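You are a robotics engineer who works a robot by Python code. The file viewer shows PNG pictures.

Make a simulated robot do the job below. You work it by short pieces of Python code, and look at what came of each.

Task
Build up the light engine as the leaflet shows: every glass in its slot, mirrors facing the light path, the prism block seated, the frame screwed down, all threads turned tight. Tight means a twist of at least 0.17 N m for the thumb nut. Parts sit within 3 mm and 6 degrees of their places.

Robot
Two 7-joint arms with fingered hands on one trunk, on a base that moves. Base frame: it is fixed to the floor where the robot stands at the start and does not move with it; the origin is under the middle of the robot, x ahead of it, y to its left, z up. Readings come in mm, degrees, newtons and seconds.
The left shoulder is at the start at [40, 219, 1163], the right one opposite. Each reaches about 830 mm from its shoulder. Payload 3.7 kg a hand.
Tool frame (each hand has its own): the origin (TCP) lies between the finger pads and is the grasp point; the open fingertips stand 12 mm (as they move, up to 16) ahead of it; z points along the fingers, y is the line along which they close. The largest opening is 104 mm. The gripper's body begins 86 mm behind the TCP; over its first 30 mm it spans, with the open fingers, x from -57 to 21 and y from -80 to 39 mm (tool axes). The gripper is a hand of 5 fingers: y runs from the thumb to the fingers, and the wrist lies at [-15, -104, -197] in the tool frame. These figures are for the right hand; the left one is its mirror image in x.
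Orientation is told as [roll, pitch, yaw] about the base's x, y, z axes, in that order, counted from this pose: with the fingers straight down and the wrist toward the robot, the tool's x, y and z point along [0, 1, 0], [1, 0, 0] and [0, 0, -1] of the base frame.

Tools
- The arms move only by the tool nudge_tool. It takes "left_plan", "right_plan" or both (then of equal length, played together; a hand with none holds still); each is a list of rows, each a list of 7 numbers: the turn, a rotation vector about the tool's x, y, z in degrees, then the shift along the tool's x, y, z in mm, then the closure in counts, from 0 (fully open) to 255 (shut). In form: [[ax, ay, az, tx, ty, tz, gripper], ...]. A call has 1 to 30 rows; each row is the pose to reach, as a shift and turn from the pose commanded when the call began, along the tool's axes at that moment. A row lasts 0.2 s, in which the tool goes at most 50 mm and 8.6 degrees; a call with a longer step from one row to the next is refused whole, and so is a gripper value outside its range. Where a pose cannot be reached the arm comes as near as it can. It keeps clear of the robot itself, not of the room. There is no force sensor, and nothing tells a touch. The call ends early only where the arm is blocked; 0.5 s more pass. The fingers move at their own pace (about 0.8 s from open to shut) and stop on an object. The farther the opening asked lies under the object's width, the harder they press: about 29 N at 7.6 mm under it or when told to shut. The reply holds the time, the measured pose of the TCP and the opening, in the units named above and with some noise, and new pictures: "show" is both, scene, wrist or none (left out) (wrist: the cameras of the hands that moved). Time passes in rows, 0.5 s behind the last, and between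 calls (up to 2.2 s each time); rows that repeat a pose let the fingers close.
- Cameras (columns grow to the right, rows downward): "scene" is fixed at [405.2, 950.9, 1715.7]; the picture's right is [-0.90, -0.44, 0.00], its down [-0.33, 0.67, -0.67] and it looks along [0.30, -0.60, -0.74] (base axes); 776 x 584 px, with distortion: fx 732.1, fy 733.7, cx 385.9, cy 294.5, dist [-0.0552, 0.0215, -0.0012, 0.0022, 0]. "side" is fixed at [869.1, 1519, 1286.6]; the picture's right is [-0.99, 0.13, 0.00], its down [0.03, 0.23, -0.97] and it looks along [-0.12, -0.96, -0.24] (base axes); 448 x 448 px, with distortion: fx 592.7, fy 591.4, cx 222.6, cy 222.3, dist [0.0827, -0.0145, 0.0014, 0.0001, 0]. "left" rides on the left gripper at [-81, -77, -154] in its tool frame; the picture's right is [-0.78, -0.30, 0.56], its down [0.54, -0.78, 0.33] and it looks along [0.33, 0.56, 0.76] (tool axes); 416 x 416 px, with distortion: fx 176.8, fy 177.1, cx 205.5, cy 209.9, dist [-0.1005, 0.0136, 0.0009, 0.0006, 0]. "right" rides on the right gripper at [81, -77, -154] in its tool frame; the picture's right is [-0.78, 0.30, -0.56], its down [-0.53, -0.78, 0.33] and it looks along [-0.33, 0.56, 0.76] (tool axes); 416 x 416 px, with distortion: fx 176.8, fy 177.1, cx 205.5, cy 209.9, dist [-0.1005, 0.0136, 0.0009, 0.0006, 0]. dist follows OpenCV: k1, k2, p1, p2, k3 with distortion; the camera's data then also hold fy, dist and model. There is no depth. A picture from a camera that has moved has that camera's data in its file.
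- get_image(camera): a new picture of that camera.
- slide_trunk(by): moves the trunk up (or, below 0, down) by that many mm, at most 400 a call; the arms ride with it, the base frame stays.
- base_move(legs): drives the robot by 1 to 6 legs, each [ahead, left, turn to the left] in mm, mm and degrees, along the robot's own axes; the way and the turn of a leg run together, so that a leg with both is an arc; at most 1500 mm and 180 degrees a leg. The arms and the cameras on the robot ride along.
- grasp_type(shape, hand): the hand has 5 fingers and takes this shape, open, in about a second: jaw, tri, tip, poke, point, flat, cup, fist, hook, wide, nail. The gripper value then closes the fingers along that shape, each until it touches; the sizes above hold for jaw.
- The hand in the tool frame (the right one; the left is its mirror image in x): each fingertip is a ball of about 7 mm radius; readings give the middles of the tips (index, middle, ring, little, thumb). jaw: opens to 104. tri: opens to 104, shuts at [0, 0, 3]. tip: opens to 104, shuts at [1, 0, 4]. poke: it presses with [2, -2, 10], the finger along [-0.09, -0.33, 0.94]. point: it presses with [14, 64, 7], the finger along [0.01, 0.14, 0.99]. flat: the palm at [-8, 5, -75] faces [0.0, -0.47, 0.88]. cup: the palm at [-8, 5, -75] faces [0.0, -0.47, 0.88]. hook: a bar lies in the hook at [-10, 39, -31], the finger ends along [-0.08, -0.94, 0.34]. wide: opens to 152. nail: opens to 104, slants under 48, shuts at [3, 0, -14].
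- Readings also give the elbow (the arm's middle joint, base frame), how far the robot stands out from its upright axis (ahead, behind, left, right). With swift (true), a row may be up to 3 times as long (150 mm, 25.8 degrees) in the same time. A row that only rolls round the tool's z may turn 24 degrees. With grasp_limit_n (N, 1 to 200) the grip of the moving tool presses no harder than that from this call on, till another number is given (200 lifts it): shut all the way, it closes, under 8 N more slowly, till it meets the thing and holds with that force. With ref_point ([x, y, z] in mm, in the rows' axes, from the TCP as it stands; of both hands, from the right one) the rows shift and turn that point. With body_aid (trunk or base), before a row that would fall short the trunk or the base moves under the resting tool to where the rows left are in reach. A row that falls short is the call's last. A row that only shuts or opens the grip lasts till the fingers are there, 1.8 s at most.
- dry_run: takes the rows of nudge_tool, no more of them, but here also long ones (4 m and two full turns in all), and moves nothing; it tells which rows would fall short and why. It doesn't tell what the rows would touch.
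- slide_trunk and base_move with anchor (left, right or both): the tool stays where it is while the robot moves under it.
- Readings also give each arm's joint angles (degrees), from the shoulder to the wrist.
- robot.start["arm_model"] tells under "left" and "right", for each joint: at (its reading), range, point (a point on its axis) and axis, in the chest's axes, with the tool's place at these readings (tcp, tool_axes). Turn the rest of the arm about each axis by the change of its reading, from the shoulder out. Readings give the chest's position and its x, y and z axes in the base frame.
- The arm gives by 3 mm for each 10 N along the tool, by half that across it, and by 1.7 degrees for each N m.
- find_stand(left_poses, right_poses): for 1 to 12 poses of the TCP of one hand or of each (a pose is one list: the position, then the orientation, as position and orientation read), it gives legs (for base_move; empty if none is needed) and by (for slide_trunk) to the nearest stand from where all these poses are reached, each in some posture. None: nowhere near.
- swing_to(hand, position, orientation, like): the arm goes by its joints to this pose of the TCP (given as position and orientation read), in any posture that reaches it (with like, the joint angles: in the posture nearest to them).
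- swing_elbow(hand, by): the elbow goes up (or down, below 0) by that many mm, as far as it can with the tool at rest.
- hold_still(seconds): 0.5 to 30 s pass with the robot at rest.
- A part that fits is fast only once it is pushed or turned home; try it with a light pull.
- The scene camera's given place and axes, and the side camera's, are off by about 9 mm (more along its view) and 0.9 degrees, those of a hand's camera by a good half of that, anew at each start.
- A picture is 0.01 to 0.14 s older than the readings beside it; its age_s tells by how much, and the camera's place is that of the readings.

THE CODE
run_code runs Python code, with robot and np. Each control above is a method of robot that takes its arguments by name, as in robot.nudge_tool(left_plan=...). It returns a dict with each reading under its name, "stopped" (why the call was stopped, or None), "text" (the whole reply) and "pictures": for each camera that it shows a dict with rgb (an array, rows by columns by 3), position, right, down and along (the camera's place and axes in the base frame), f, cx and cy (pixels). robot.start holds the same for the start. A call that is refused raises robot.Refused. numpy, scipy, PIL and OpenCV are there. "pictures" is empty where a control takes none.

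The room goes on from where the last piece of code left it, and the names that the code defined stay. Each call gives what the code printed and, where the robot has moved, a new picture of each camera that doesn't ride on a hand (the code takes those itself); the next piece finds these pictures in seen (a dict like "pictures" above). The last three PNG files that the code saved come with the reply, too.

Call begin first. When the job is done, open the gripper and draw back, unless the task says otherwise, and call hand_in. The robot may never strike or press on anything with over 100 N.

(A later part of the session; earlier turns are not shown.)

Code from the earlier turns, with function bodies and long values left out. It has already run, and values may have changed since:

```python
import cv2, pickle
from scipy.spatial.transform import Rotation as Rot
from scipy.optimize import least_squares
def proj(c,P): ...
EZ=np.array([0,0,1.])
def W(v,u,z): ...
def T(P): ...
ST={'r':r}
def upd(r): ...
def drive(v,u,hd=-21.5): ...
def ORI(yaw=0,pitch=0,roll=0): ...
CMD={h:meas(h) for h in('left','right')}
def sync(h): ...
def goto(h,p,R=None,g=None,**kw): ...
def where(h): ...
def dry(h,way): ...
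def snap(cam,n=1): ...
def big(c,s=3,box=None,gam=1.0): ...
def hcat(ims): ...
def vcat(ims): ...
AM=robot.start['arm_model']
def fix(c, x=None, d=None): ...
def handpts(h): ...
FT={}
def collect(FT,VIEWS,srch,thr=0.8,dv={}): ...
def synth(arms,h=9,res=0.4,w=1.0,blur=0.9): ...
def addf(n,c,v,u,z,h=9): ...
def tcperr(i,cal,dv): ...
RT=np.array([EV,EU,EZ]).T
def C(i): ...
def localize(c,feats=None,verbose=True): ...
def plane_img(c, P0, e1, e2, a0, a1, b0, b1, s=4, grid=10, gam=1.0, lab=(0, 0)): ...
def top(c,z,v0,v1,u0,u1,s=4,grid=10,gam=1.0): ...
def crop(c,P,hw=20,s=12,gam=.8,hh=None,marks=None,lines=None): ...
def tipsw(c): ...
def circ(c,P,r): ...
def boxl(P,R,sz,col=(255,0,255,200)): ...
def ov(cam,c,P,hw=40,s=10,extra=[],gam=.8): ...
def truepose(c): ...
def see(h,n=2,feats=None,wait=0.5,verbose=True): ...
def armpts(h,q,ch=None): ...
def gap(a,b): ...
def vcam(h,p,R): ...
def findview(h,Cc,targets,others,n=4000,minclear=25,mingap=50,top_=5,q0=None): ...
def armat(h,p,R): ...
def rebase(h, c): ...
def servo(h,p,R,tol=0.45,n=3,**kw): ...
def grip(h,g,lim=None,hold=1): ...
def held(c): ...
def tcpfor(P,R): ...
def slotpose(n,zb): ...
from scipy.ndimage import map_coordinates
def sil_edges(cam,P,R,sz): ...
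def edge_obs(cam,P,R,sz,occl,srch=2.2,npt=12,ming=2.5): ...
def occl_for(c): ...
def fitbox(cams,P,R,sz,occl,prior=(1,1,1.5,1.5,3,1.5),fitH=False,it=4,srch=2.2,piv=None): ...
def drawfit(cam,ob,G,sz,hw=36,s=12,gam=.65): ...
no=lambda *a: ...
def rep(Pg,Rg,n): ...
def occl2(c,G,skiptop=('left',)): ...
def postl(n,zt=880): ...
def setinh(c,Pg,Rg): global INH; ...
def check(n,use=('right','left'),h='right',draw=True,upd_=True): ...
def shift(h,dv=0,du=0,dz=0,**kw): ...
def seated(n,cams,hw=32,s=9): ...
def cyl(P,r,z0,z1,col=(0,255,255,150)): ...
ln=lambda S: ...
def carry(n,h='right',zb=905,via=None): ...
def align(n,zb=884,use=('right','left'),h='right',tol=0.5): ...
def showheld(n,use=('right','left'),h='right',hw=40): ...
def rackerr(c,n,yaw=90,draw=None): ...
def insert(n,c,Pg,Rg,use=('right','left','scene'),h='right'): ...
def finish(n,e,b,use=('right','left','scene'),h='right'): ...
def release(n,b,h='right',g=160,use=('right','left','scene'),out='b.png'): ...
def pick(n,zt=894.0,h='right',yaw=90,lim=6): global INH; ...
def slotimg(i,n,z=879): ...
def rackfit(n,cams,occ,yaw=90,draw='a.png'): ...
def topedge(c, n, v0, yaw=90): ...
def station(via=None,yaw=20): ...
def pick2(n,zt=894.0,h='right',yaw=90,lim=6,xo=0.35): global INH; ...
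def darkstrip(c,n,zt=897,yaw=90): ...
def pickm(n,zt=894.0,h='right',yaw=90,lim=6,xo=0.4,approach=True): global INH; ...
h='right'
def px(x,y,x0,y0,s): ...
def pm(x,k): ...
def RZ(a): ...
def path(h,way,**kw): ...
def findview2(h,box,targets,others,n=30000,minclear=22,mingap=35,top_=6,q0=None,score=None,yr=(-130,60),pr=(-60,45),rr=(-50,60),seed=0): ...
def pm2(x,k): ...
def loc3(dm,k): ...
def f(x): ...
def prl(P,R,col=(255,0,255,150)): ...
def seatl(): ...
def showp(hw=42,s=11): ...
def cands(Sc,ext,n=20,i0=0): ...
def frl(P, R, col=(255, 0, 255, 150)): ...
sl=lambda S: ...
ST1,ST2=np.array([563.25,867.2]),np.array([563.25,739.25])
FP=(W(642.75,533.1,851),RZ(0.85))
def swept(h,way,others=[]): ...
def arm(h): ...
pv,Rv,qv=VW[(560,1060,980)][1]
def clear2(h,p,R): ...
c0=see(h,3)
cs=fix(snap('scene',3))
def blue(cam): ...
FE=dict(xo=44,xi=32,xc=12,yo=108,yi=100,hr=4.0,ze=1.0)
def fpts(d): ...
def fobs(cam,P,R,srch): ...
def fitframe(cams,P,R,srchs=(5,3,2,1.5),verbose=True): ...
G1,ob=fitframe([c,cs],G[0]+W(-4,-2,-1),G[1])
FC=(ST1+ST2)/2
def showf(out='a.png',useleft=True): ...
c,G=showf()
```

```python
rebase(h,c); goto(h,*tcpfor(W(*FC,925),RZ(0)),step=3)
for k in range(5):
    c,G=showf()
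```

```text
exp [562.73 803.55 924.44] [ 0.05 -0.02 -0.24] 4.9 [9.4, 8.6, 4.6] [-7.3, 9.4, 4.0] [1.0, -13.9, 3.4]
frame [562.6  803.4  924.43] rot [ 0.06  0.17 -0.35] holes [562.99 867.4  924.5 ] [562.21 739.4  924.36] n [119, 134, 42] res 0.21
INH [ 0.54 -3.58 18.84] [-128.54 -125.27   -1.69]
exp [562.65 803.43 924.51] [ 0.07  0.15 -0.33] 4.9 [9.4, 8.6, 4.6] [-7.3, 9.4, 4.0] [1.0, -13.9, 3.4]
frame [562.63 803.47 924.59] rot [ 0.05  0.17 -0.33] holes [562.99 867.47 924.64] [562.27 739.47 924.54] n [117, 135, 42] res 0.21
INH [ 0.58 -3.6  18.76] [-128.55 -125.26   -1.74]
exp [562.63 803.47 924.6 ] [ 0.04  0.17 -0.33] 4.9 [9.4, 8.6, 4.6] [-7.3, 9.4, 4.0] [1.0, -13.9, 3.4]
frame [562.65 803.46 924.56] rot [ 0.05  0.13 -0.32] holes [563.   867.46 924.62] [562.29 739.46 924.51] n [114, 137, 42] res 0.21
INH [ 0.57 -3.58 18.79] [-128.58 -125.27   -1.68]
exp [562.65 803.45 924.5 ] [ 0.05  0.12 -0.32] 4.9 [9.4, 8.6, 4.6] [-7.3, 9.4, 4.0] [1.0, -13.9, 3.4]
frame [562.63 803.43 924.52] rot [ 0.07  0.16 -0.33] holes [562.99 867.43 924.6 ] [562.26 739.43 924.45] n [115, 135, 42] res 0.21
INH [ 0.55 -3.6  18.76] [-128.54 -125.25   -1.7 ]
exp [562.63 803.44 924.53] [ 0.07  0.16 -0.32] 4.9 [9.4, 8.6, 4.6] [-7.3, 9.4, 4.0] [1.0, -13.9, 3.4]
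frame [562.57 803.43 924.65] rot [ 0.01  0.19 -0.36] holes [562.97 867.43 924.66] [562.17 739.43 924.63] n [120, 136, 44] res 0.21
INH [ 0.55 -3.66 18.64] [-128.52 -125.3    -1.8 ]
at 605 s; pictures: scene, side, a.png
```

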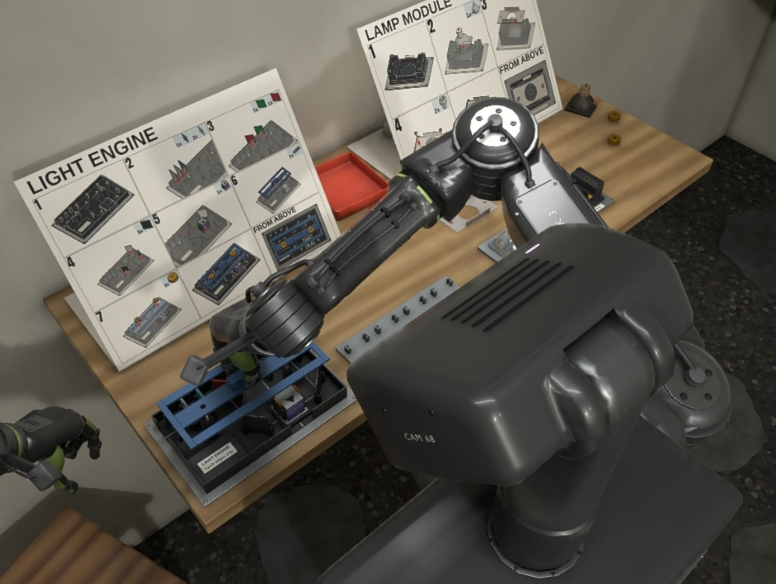

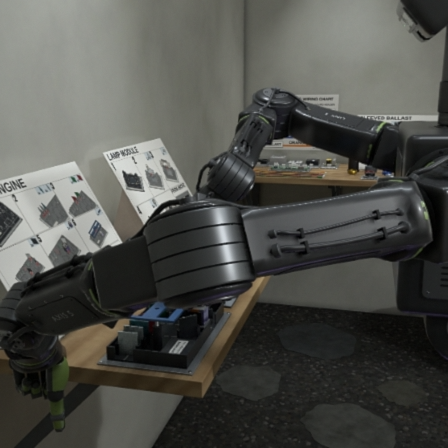

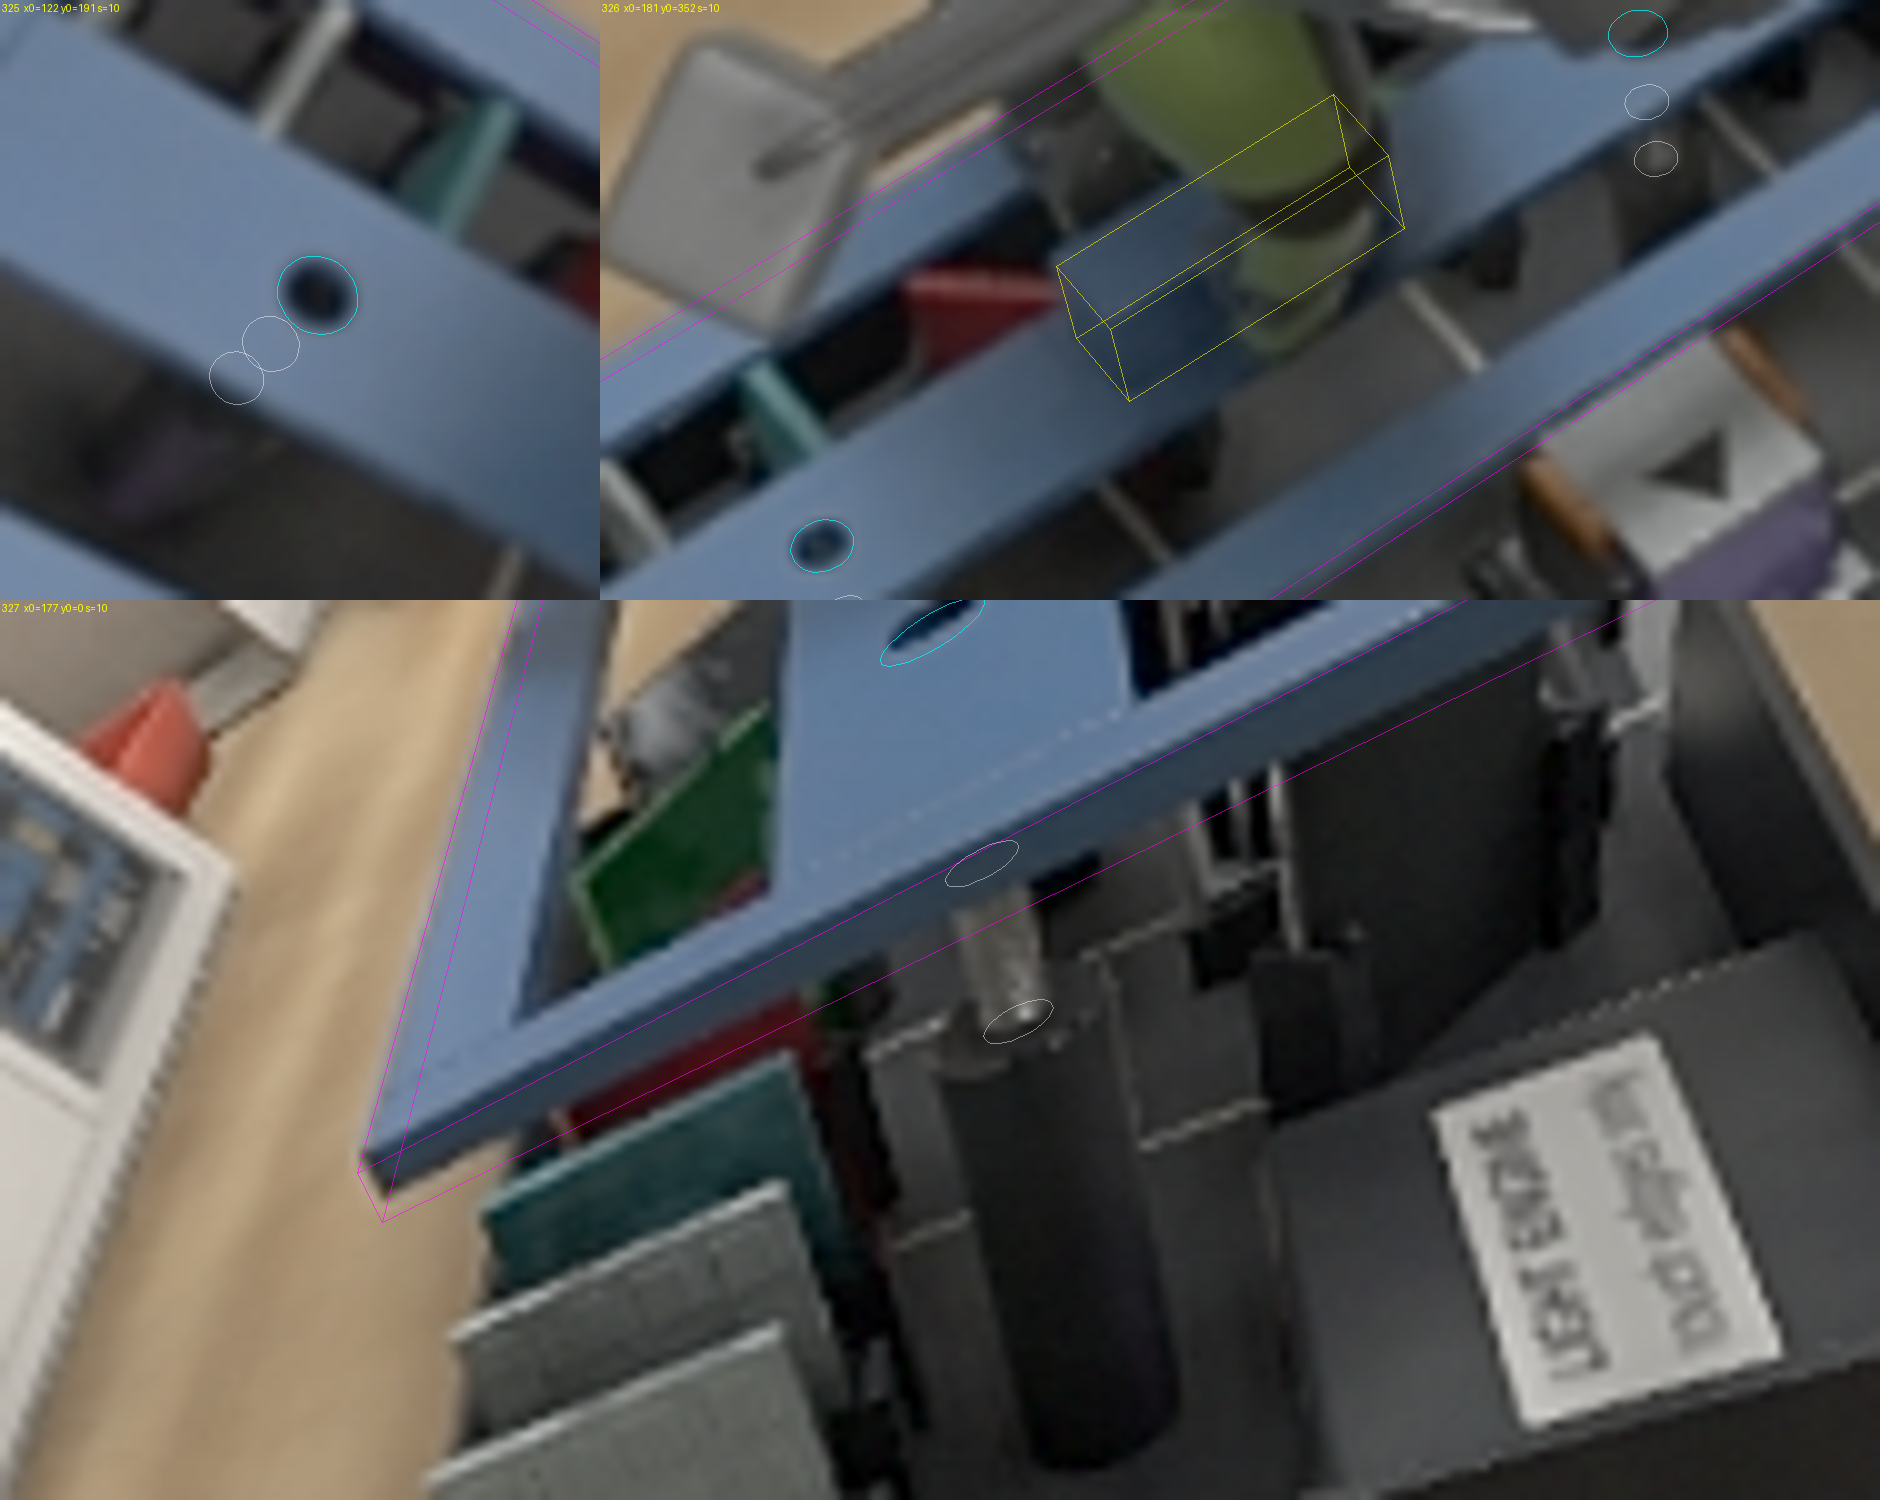

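```python
def corr(G,z,gain=0.8,step=2):
    # move the hand so the frame's error shrinks, and its underside goes to z
    p,R=CMD[h]; rv=Rot.from_matrix(RZ(0)@G[1].T).as_rotvec()*gain; Q=Rot.from_rotvec(rv).as_matrix()
    b=T(G[0]); goto(h,p+(Q-np.eye(3))@(p-G[0])+W(*(gain*(FC-b[:2])),z-b[2]),Q@R,step=step)
def herr(G): return max(np.linalg.norm(T(G[0]+G[1]@[0,s_*64,0])[:2]-S) for s_,S in((1,ST1),(-1,ST2)))
corr(G,914,step=3); c,G=showf()
for k in range(3):
    if herr(G)<0.7: break
    corr(G,914); c,G=showf()
print(herr(G)); assert herr(G)<0.9
corr(G,908,0.5,1.5); c,G=showf()
```

```text
exp [563.12 803.97 915.  ] [ 0.02  0.24 -0.35] 4.9 [9.4, 8.6, 4.6] [-7.3, 9.4, 4.0] [1.0, -13.9, 3.4]
frame [563.04 804.   915.13] rot [-0.15  0.02 -0.43] holes [563.52 868.   914.96] [562.56 740.   915.3 ] n [115, 127, 57] res 0.23
INH [ 0.58 -3.74 18.51] [-128.63 -125.59   -1.73]
exp [562.93 803.47 913.37] [ 0.16 -0.23  0.05] 4.9 [9.4, 8.6, 4.6] [-7.3, 9.4, 4.0] [1.0, -13.9, 3.4]
frame [562.8  803.55 913.6 ] rot [ 0.11 -0.37  0.08] holes [562.71 867.55 913.73] [562.89 739.55 913.48] n [118, 126, 60] res 0.26
INH [ 0.66 -3.86 18.28] [-128.76 -125.64   -1.63]
0.6417976371662524
exp [563.8  803.53 908.15] [ 0.12 -0.44  0.11] 5.0 [9.4, 8.6, 4.6] [-8.6, 9.0, 4.5] [1.0, -13.9, 3.4]
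frame [563.86 803.52 908.34] rot [ 0.12 -0.07 -0.1 ] holes [563.98 867.52 908.48] [563.75 739.52 908.21] n [121, 122, 70] res 0.2
INH [ 0.65 -3.79 18.08] [-128.35 -125.7    -2.04]
at 609 s; pictures: scene, side, a.png
```

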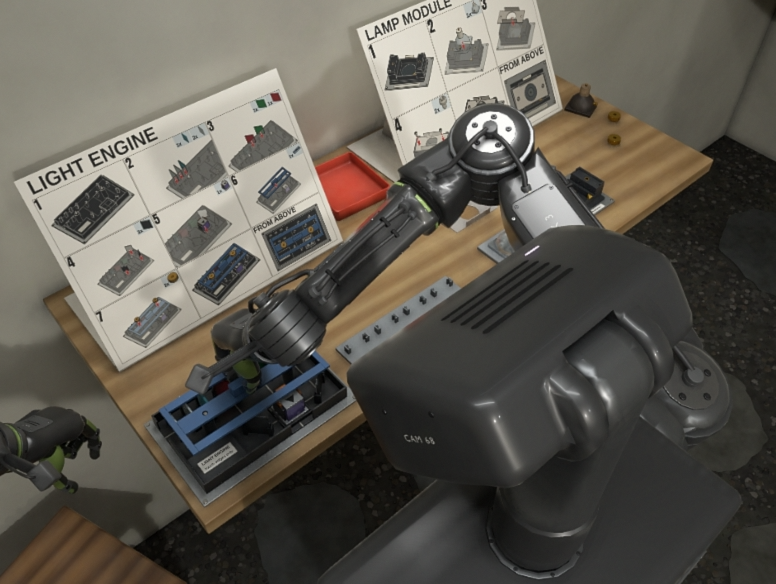

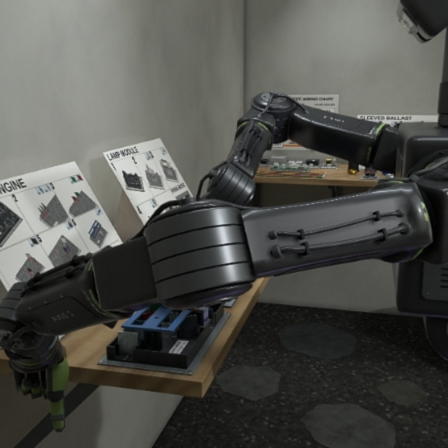

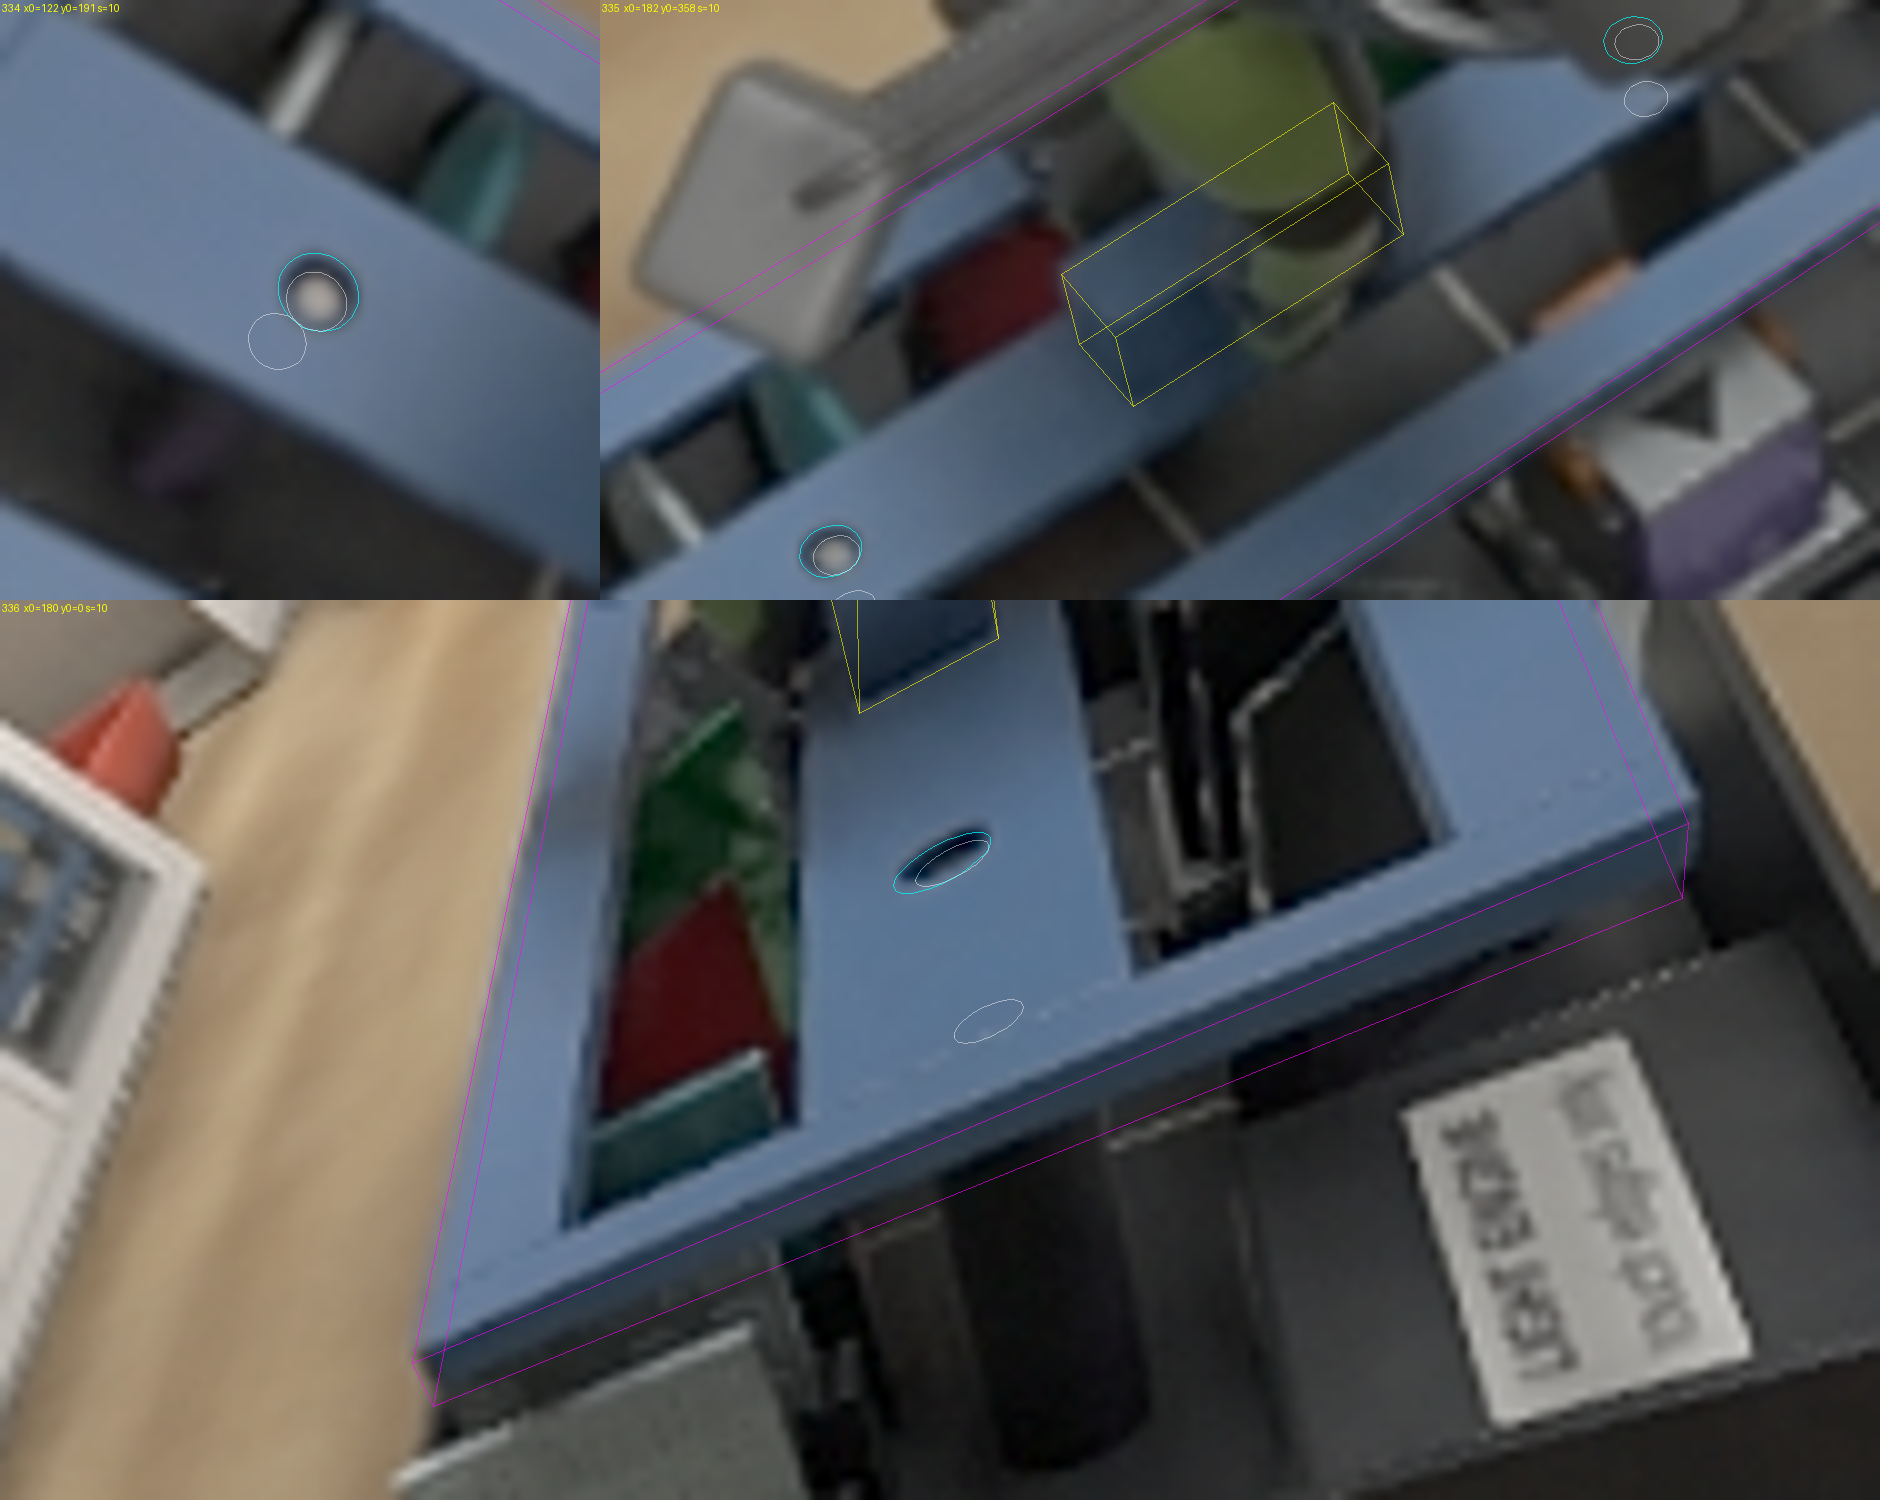

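```python
corr(G,902,0.4,1.5); c,G=showf()
assert abs(T(G[0])[2]-902)<1.3
corr(G,898.6,0.3,1.0); c,G=showf()
```

```text
exp [564.1  803.05 902.11] [ 0.12 -0.02 -0.1 ] 5.0 [9.4, 8.6, 4.6] [-8.6, 9.0, 4.5] [1.7, -13.7, 2.2]
frame [564.39 803.25 901.23] rot [ 0.45  0.1  -0.1 ] holes [564.49 867.25 901.74] [564.28 739.25 900.73] n [119, 116, 87] res 0.2
INH [ 0.85 -3.53 18.97] [-128.12 -125.48   -1.81]
exp [563.14 803.33 898.61] [ 0.01  0.42 -0.08] 4.8 [9.4, 8.6, 4.6] [-8.6, 9.0, 4.5] [1.1, -13.7, 3.3]
frame [563.14 803.25 899.11] rot [-0.24  0.29 -0.06] holes [563.21 867.25 898.84] [563.07 739.25 899.38] n [124, 117, 94] res 0.21
INH [ 0.77 -3.52 18.47] [-128.34 -125.65   -1.95]
at 612 s; pictures: scene, side, a.png
```

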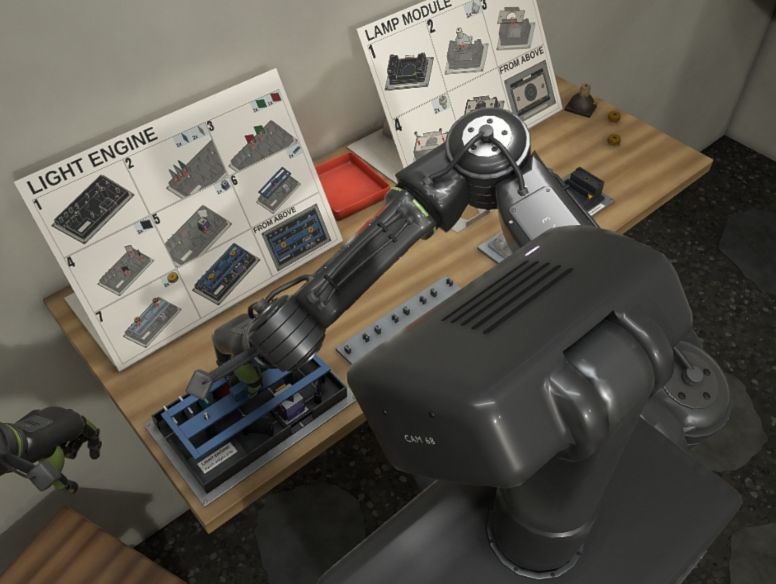

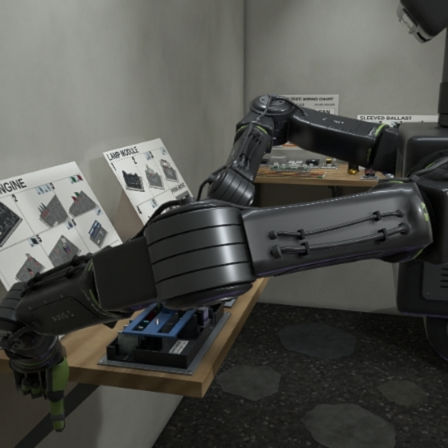

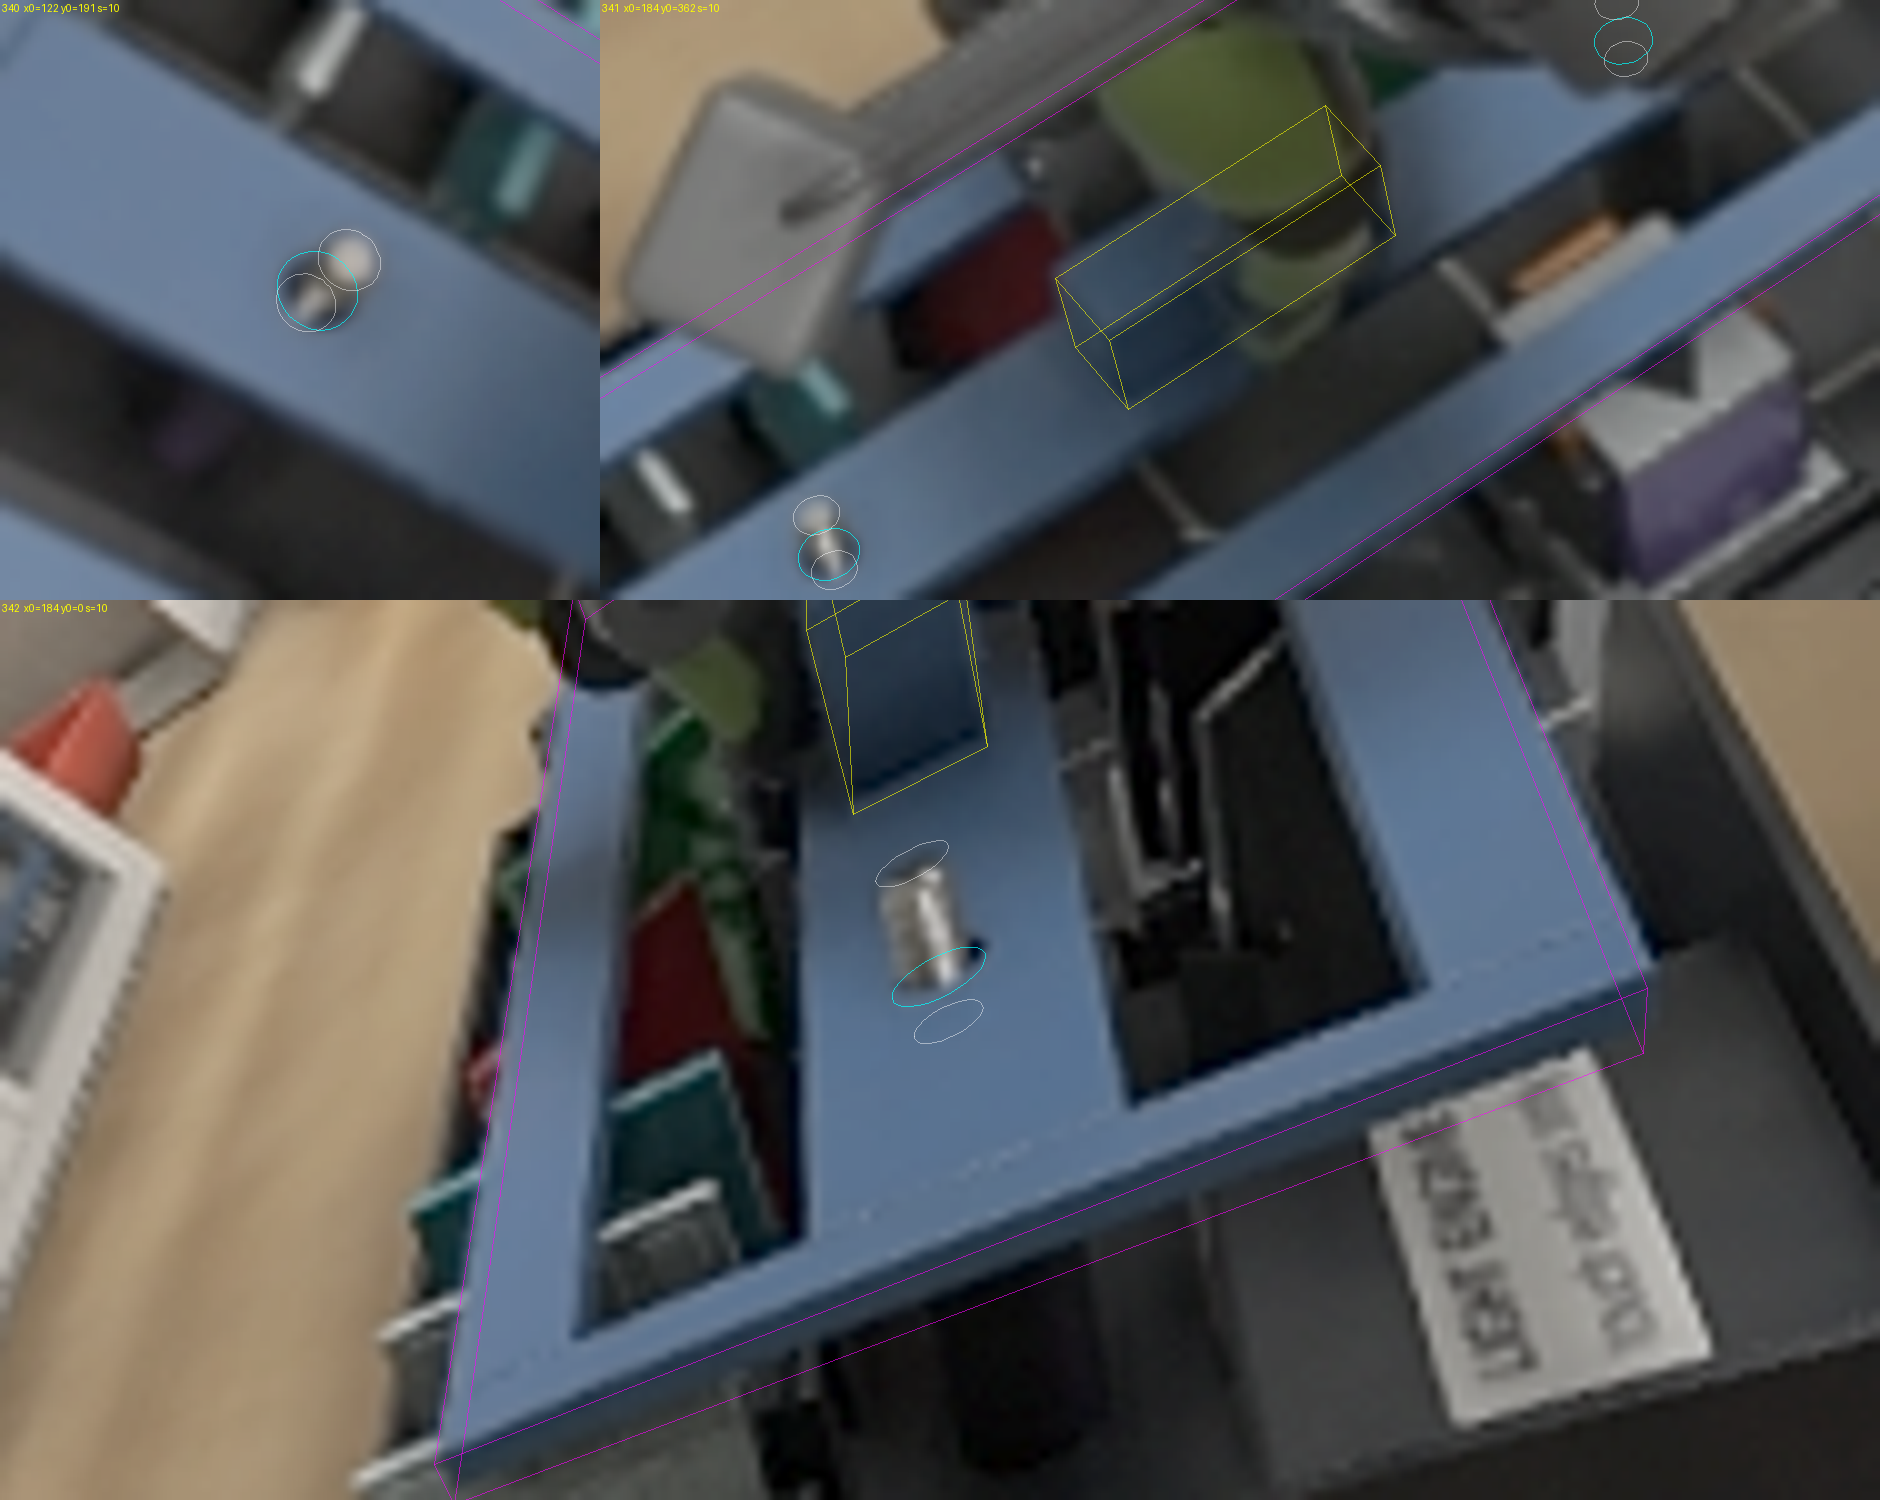

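```python
shift(h,0,0,-0.7)
grip(h,175,None,2)
shift(h,0,0,25,step=5); 
path(h,[(W(565,790,975),ORI(10)),(W(580,680,975),ORI(45))],step=20)
c=see(h,3,verbose=False); cs=fix(snap('scene',3)); cl=see('left',3,wait=0,verbose=False)
G,ob=fitframe([c,cs,cl],W(*FC,899),RZ(0),srchs=(3,2,1.5)); FG=G
L=frl(*G)+[l for S in(ST1,ST2) for l in cyl(W(*S,0),3,903,912,(255,255,255,120))]
hcat([crop(c,G[0],95,5,.7,lines=L),crop(cs,G[0]-10*EZ,95,5,.7,lines=L)]).save('a.png'); crop(cl,G[0]+G[1]@[0,50,0],94,10,.7,55,lines=L).save('b.png')
```

```text
grip 175 32.5 [9.7, 24.2, 4.6] [-0.4, -23.8, 2.9]
frame [562.95 803.13 899.  ] rot [-0.17 -0.19  0.02] holes [562.93 867.13 898.81] [562.97 739.13 899.2 ] n [189, 181, 109] res 0.2
at 619 s; pictures: scene, side, a.png, b.png
```

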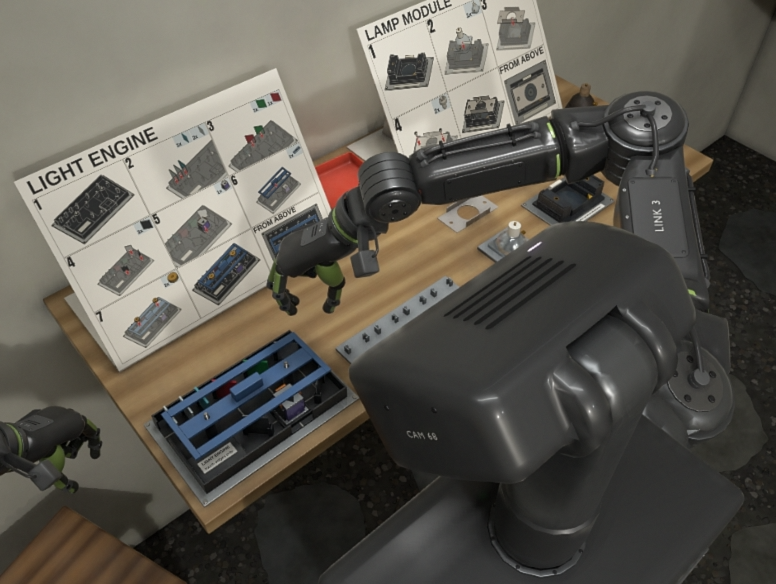

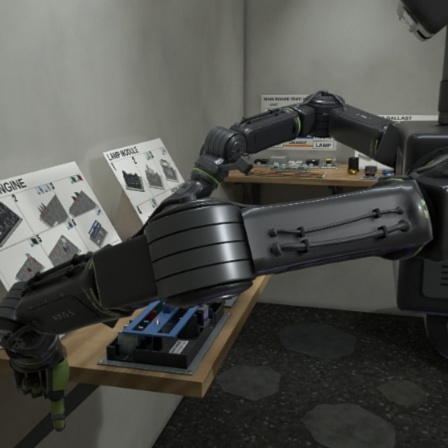

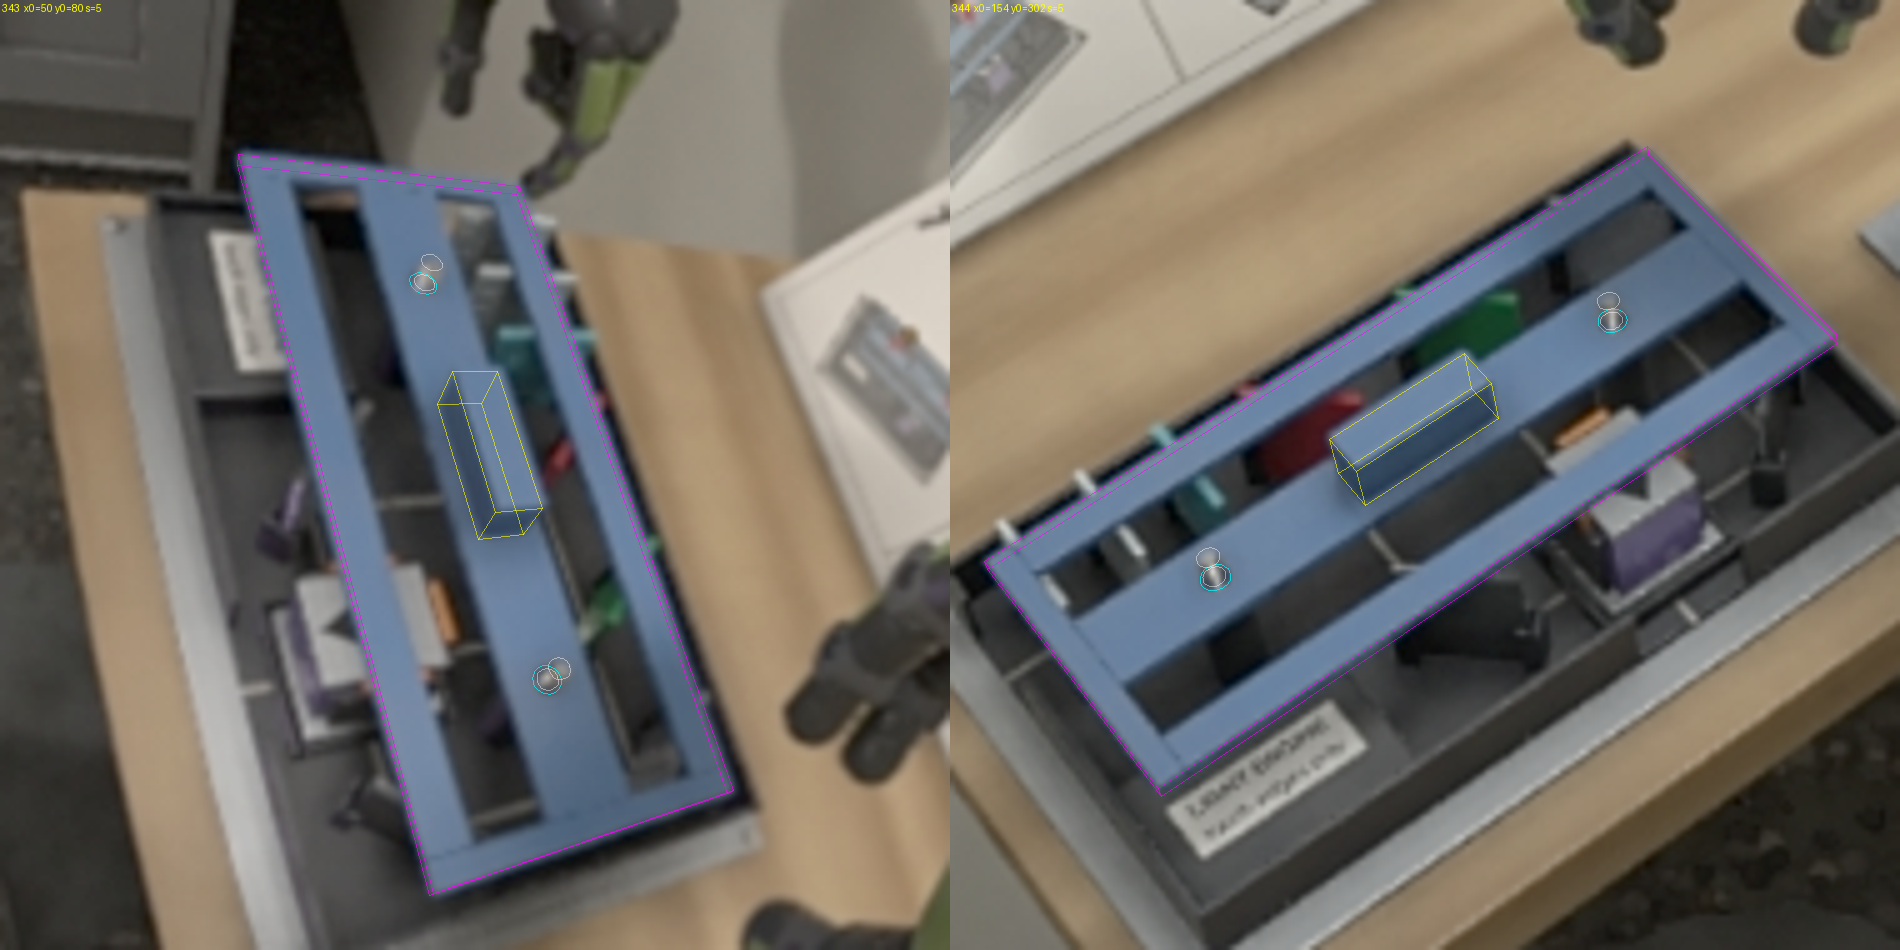

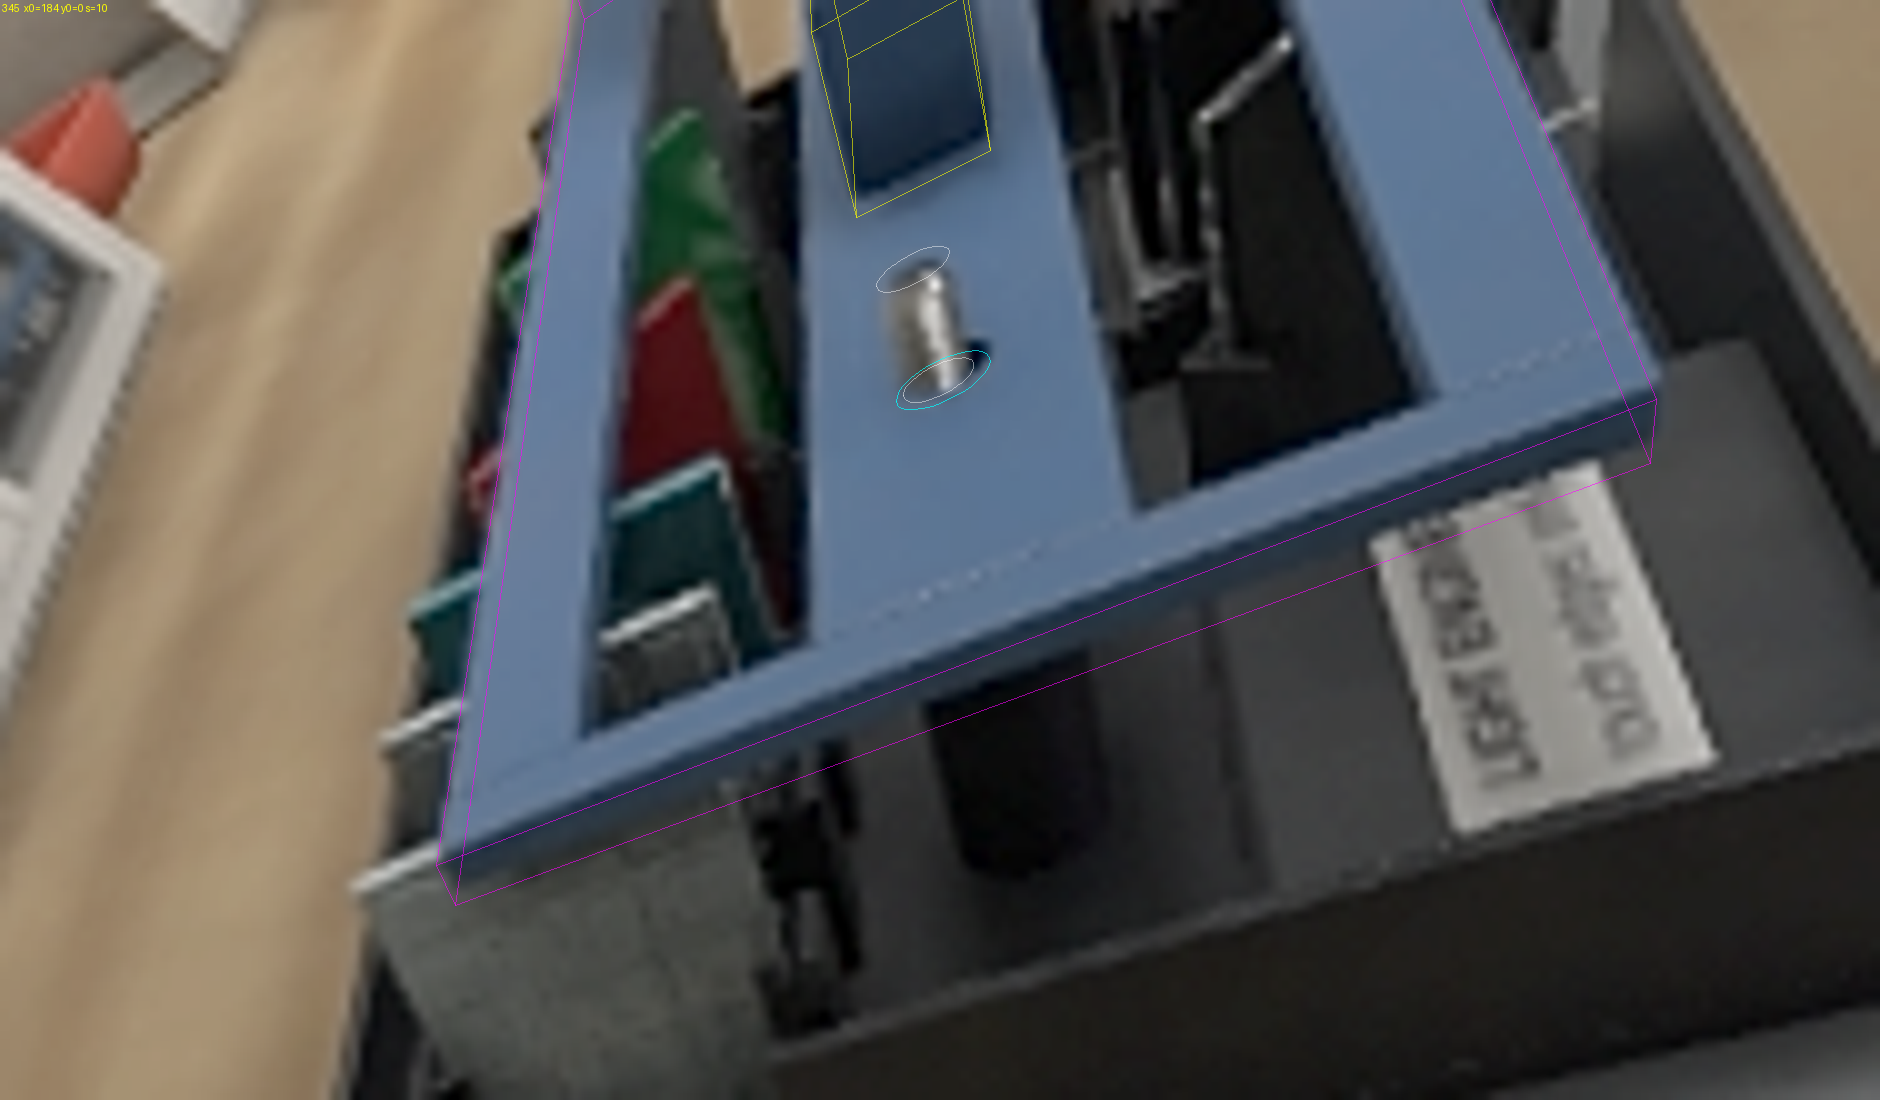

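```python
def left_out():
    way=[(W(660,1085,830),Rv),(W(620,1085,990),Rv),(W(500,1080,1040),ORI(0))]
    sw=swept('left',way,[arm('right')]); print(sw); assert min(sw)>15
    path('left',way,step=35); where('left')
left_out()
path(h,[(W(540,590,1020),ORI(30))],step=30); where(h)
print(AM['right']['range'])
drive(85,120,-22.35); sync('left'); sync('right'); where('left'); where(h)
```

```text
(np.float64(28.5), np.float64(263.2))
left T [ 499.77 1079.43 1039.5 ] ori [ 0.1   0.3  -0.05] open 35.7 err [-0.23 -0.57 -0.5 ] [ 0.1   0.3  -0.05] q [134.9, 72.4, -119.7, 131.8, 76.8, -71.9, 60.3] elb [ 214. 1326. 1223.]
right T [ 537.16  592.47 1017.3 ] ori [ 0.1  -0.3  29.75] open 32.4 err [-2.84  2.47 -2.7 ] [ 0.24 -0.21 -0.25] q [120.4, 67.2, -111.8, 122.0, 86.4, -55.6, 28.5] elb [ 257.  302. 1213.]
[[-66.0, 170.0], [-23.0, 147.0], [-147.0, 147.0], [2.0, 144.0], [-164.0, 164.0], [-115.0, 115.0], [-172.0, 172.0]]
robot at [ 83.09 117.42   0.  ] -21.3
left T [ 493.95  392.52 1040.  ] ori [0.2  0.4  0.05] open 35.7 err [0. 0. 0.] [0. 0. 0.] q [137.1, 71.9, -122.0, 131.5, 77.5, -71.1, 60.1] elb [ 208.  637. 1224.]
right T [ 535.3   -94.11 1016.9 ] ori [ 0.2  -0.3  29.95] open 32.4 err [0. 0. 0.] [0. 0. 0.] q [120.4, 67.2, -111.9, 121.9, 86.4, -55.6, 28.5] elb [ 259. -382. 1214.]
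at 628 s; pictures: scene, side
```

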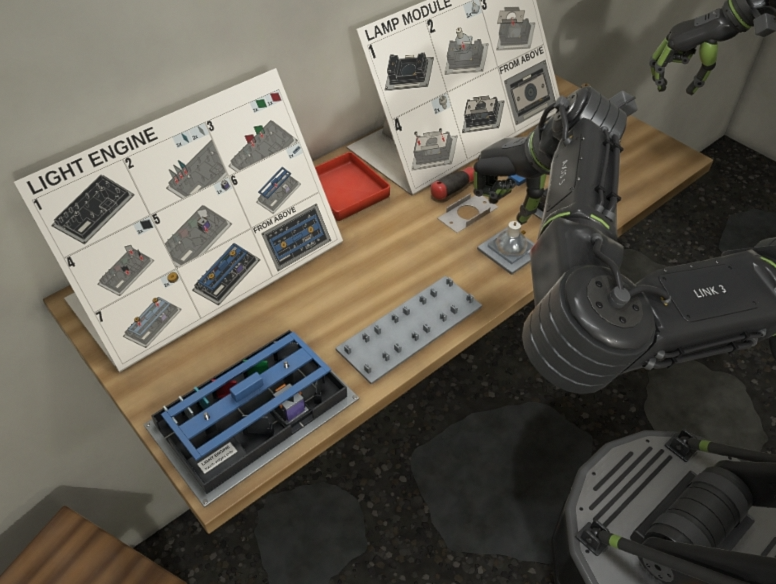

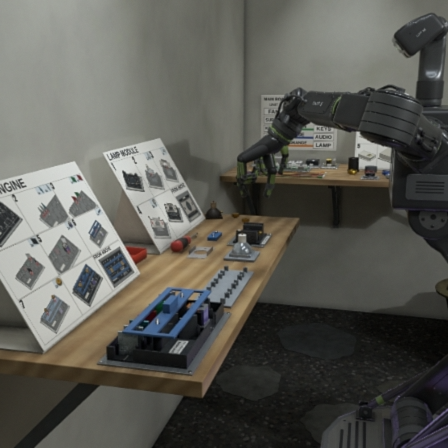

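```python
clear2_old=clear2
def dbox(X,lo,hi):
    d=np.maximum(np.array(lo)-X,X-np.array(hi)); return np.where(d.max(1)>0,np.linalg.norm(np.maximum(d,0),axis=1),d.max(1))
OBS=[((455,-200,700),(1000,945,862)),((455,25,700),(1000,945,922)),((695,-175,700),(790,-90,925))]
def clear2(h,p,R):
    c,r=handpts(h); X=T(p+c@R.T)
    dl=(-0.87*(X[:,0]-822.5)+0.5*(X[:,2]-989))-r
    return min(min((dbox(X,*b)-r).min() for b in OBS),dl.min())
N1=np.array([623.1,-88.7]); N2=np.array([672.1,-154.3])
res=findview2('right',[(480,640),(-260,-40),(900,960)],[W(*N1,855),W(*N2,855)],[arm('left')],n=40000,minclear=22,top_=8,yr=(-130,60),pr=(-70,30),rr=(-70,80))
```

```text
0 [-38.  -1. -49.] tcp [ 550. -237.  889.] cam [595. -56. 927.] clear 23 gap 333 uv [91. 77.] [ 103.   31. -133.   95.   66. -103.   86.]
1 [-29.  16. -58.] tcp [ 594. -247.  890.] cam [618. -61. 923.] clear 22 gap 365 uv [115. 104.] [ 101.   26. -134.   78.   70.  -95.   55.]
2 [-48.  29. -66.] tcp [ 552. -237.  892.] cam [631. -65. 918.] clear 24 gap 382 uv [149.  68.] [  97.   23. -133.   65.   86. -105.   47.]
3 [ -1.  -1. -40.] tcp [ 628. -259.  867.] cam [552. -97. 933.] clear 30 gap 397 uv [122.  87.] [  99.   50. -126.  103.   34.  -75.   62.]
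4 [-16.   9. -48.] tcp [ 585. -256.  881.] cam [566. -74. 935.] clear 38 gap 362 uv [139.  59.] [ 104.   39. -132.   98.   55.  -88.   63.]
5 [-50.  12. -52.] tcp [ 552. -212.  899.] cam [638. -49. 945.] clear 30 gap 347 uv [107. 119.] [ 103.   25. -133.   79.   84. -103.   76.]
6 [-14.   0. -52.] tcp [ 617. -242.  916.] cam [583. -57. 948.] clear 29 gap 336 uv [ 84. 119.] [ 106.   35. -132.   97.   49.  -92.   66.]
7 [-35.  15. -46.] tcp [ 582. -237.  889.] cam [626. -65. 957.] clear 30 gap 369 uv [ 92. 126.] [ 104.   32. -131.   83.   75.  -92.   65.]
502 cands
at 628 s; pictures: none, as the robot has not moved
```

```python
pq,Rq,_=res[3]
way=[(W(600,-240,980),ORI(5,0,-20)),(pq+W(0,0,50),Rq),(pq,Rq)]
sw=swept(h,way,[arm('left')]); print(sw,dry(h,way)); assert min(sw)>15
path(h,way,step=25); upd(robot.hold_still(seconds=.5)); c=C(snap(h,4)['id']); where(h); cn=c
hcat([big(c,2.2),vcat([crop(c,W(*N1,855),38,12,.7),crop(c,W(*N2,855),24,19,.7)]).resize((458,915))]).save('a.png')
hcat([crop(c,W(*N1,855),38,12,.7),crop(c,W(*N2,855),24,19,.7)]).save('b.png')
```

```text
(np.float64(29.6), np.float64(314.1)) every row is in reach
right fingertips at the last pose, as now bent (base frame): [[506.0, -483.0, 860.0], [499.0, -495.0, 872.0], [481.0, -459.0, 928.0], [478.0, -464.0, 940.0], [459.0, -470.0, 866.0]]
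right T [ 625.9  -256.89  867.4 ] ori [-39.6   -0.9   -0.85] open 32.4 err [-1.62  2.07  0.36] [0.02 0.13 0.23] q [97.7, 51.2, -123.7, 103.5, 33.0, -75.5, 61.1] elb [ 346. -333. 1169.]
at 631 s; pictures: scene, side, a.png, b.png
```

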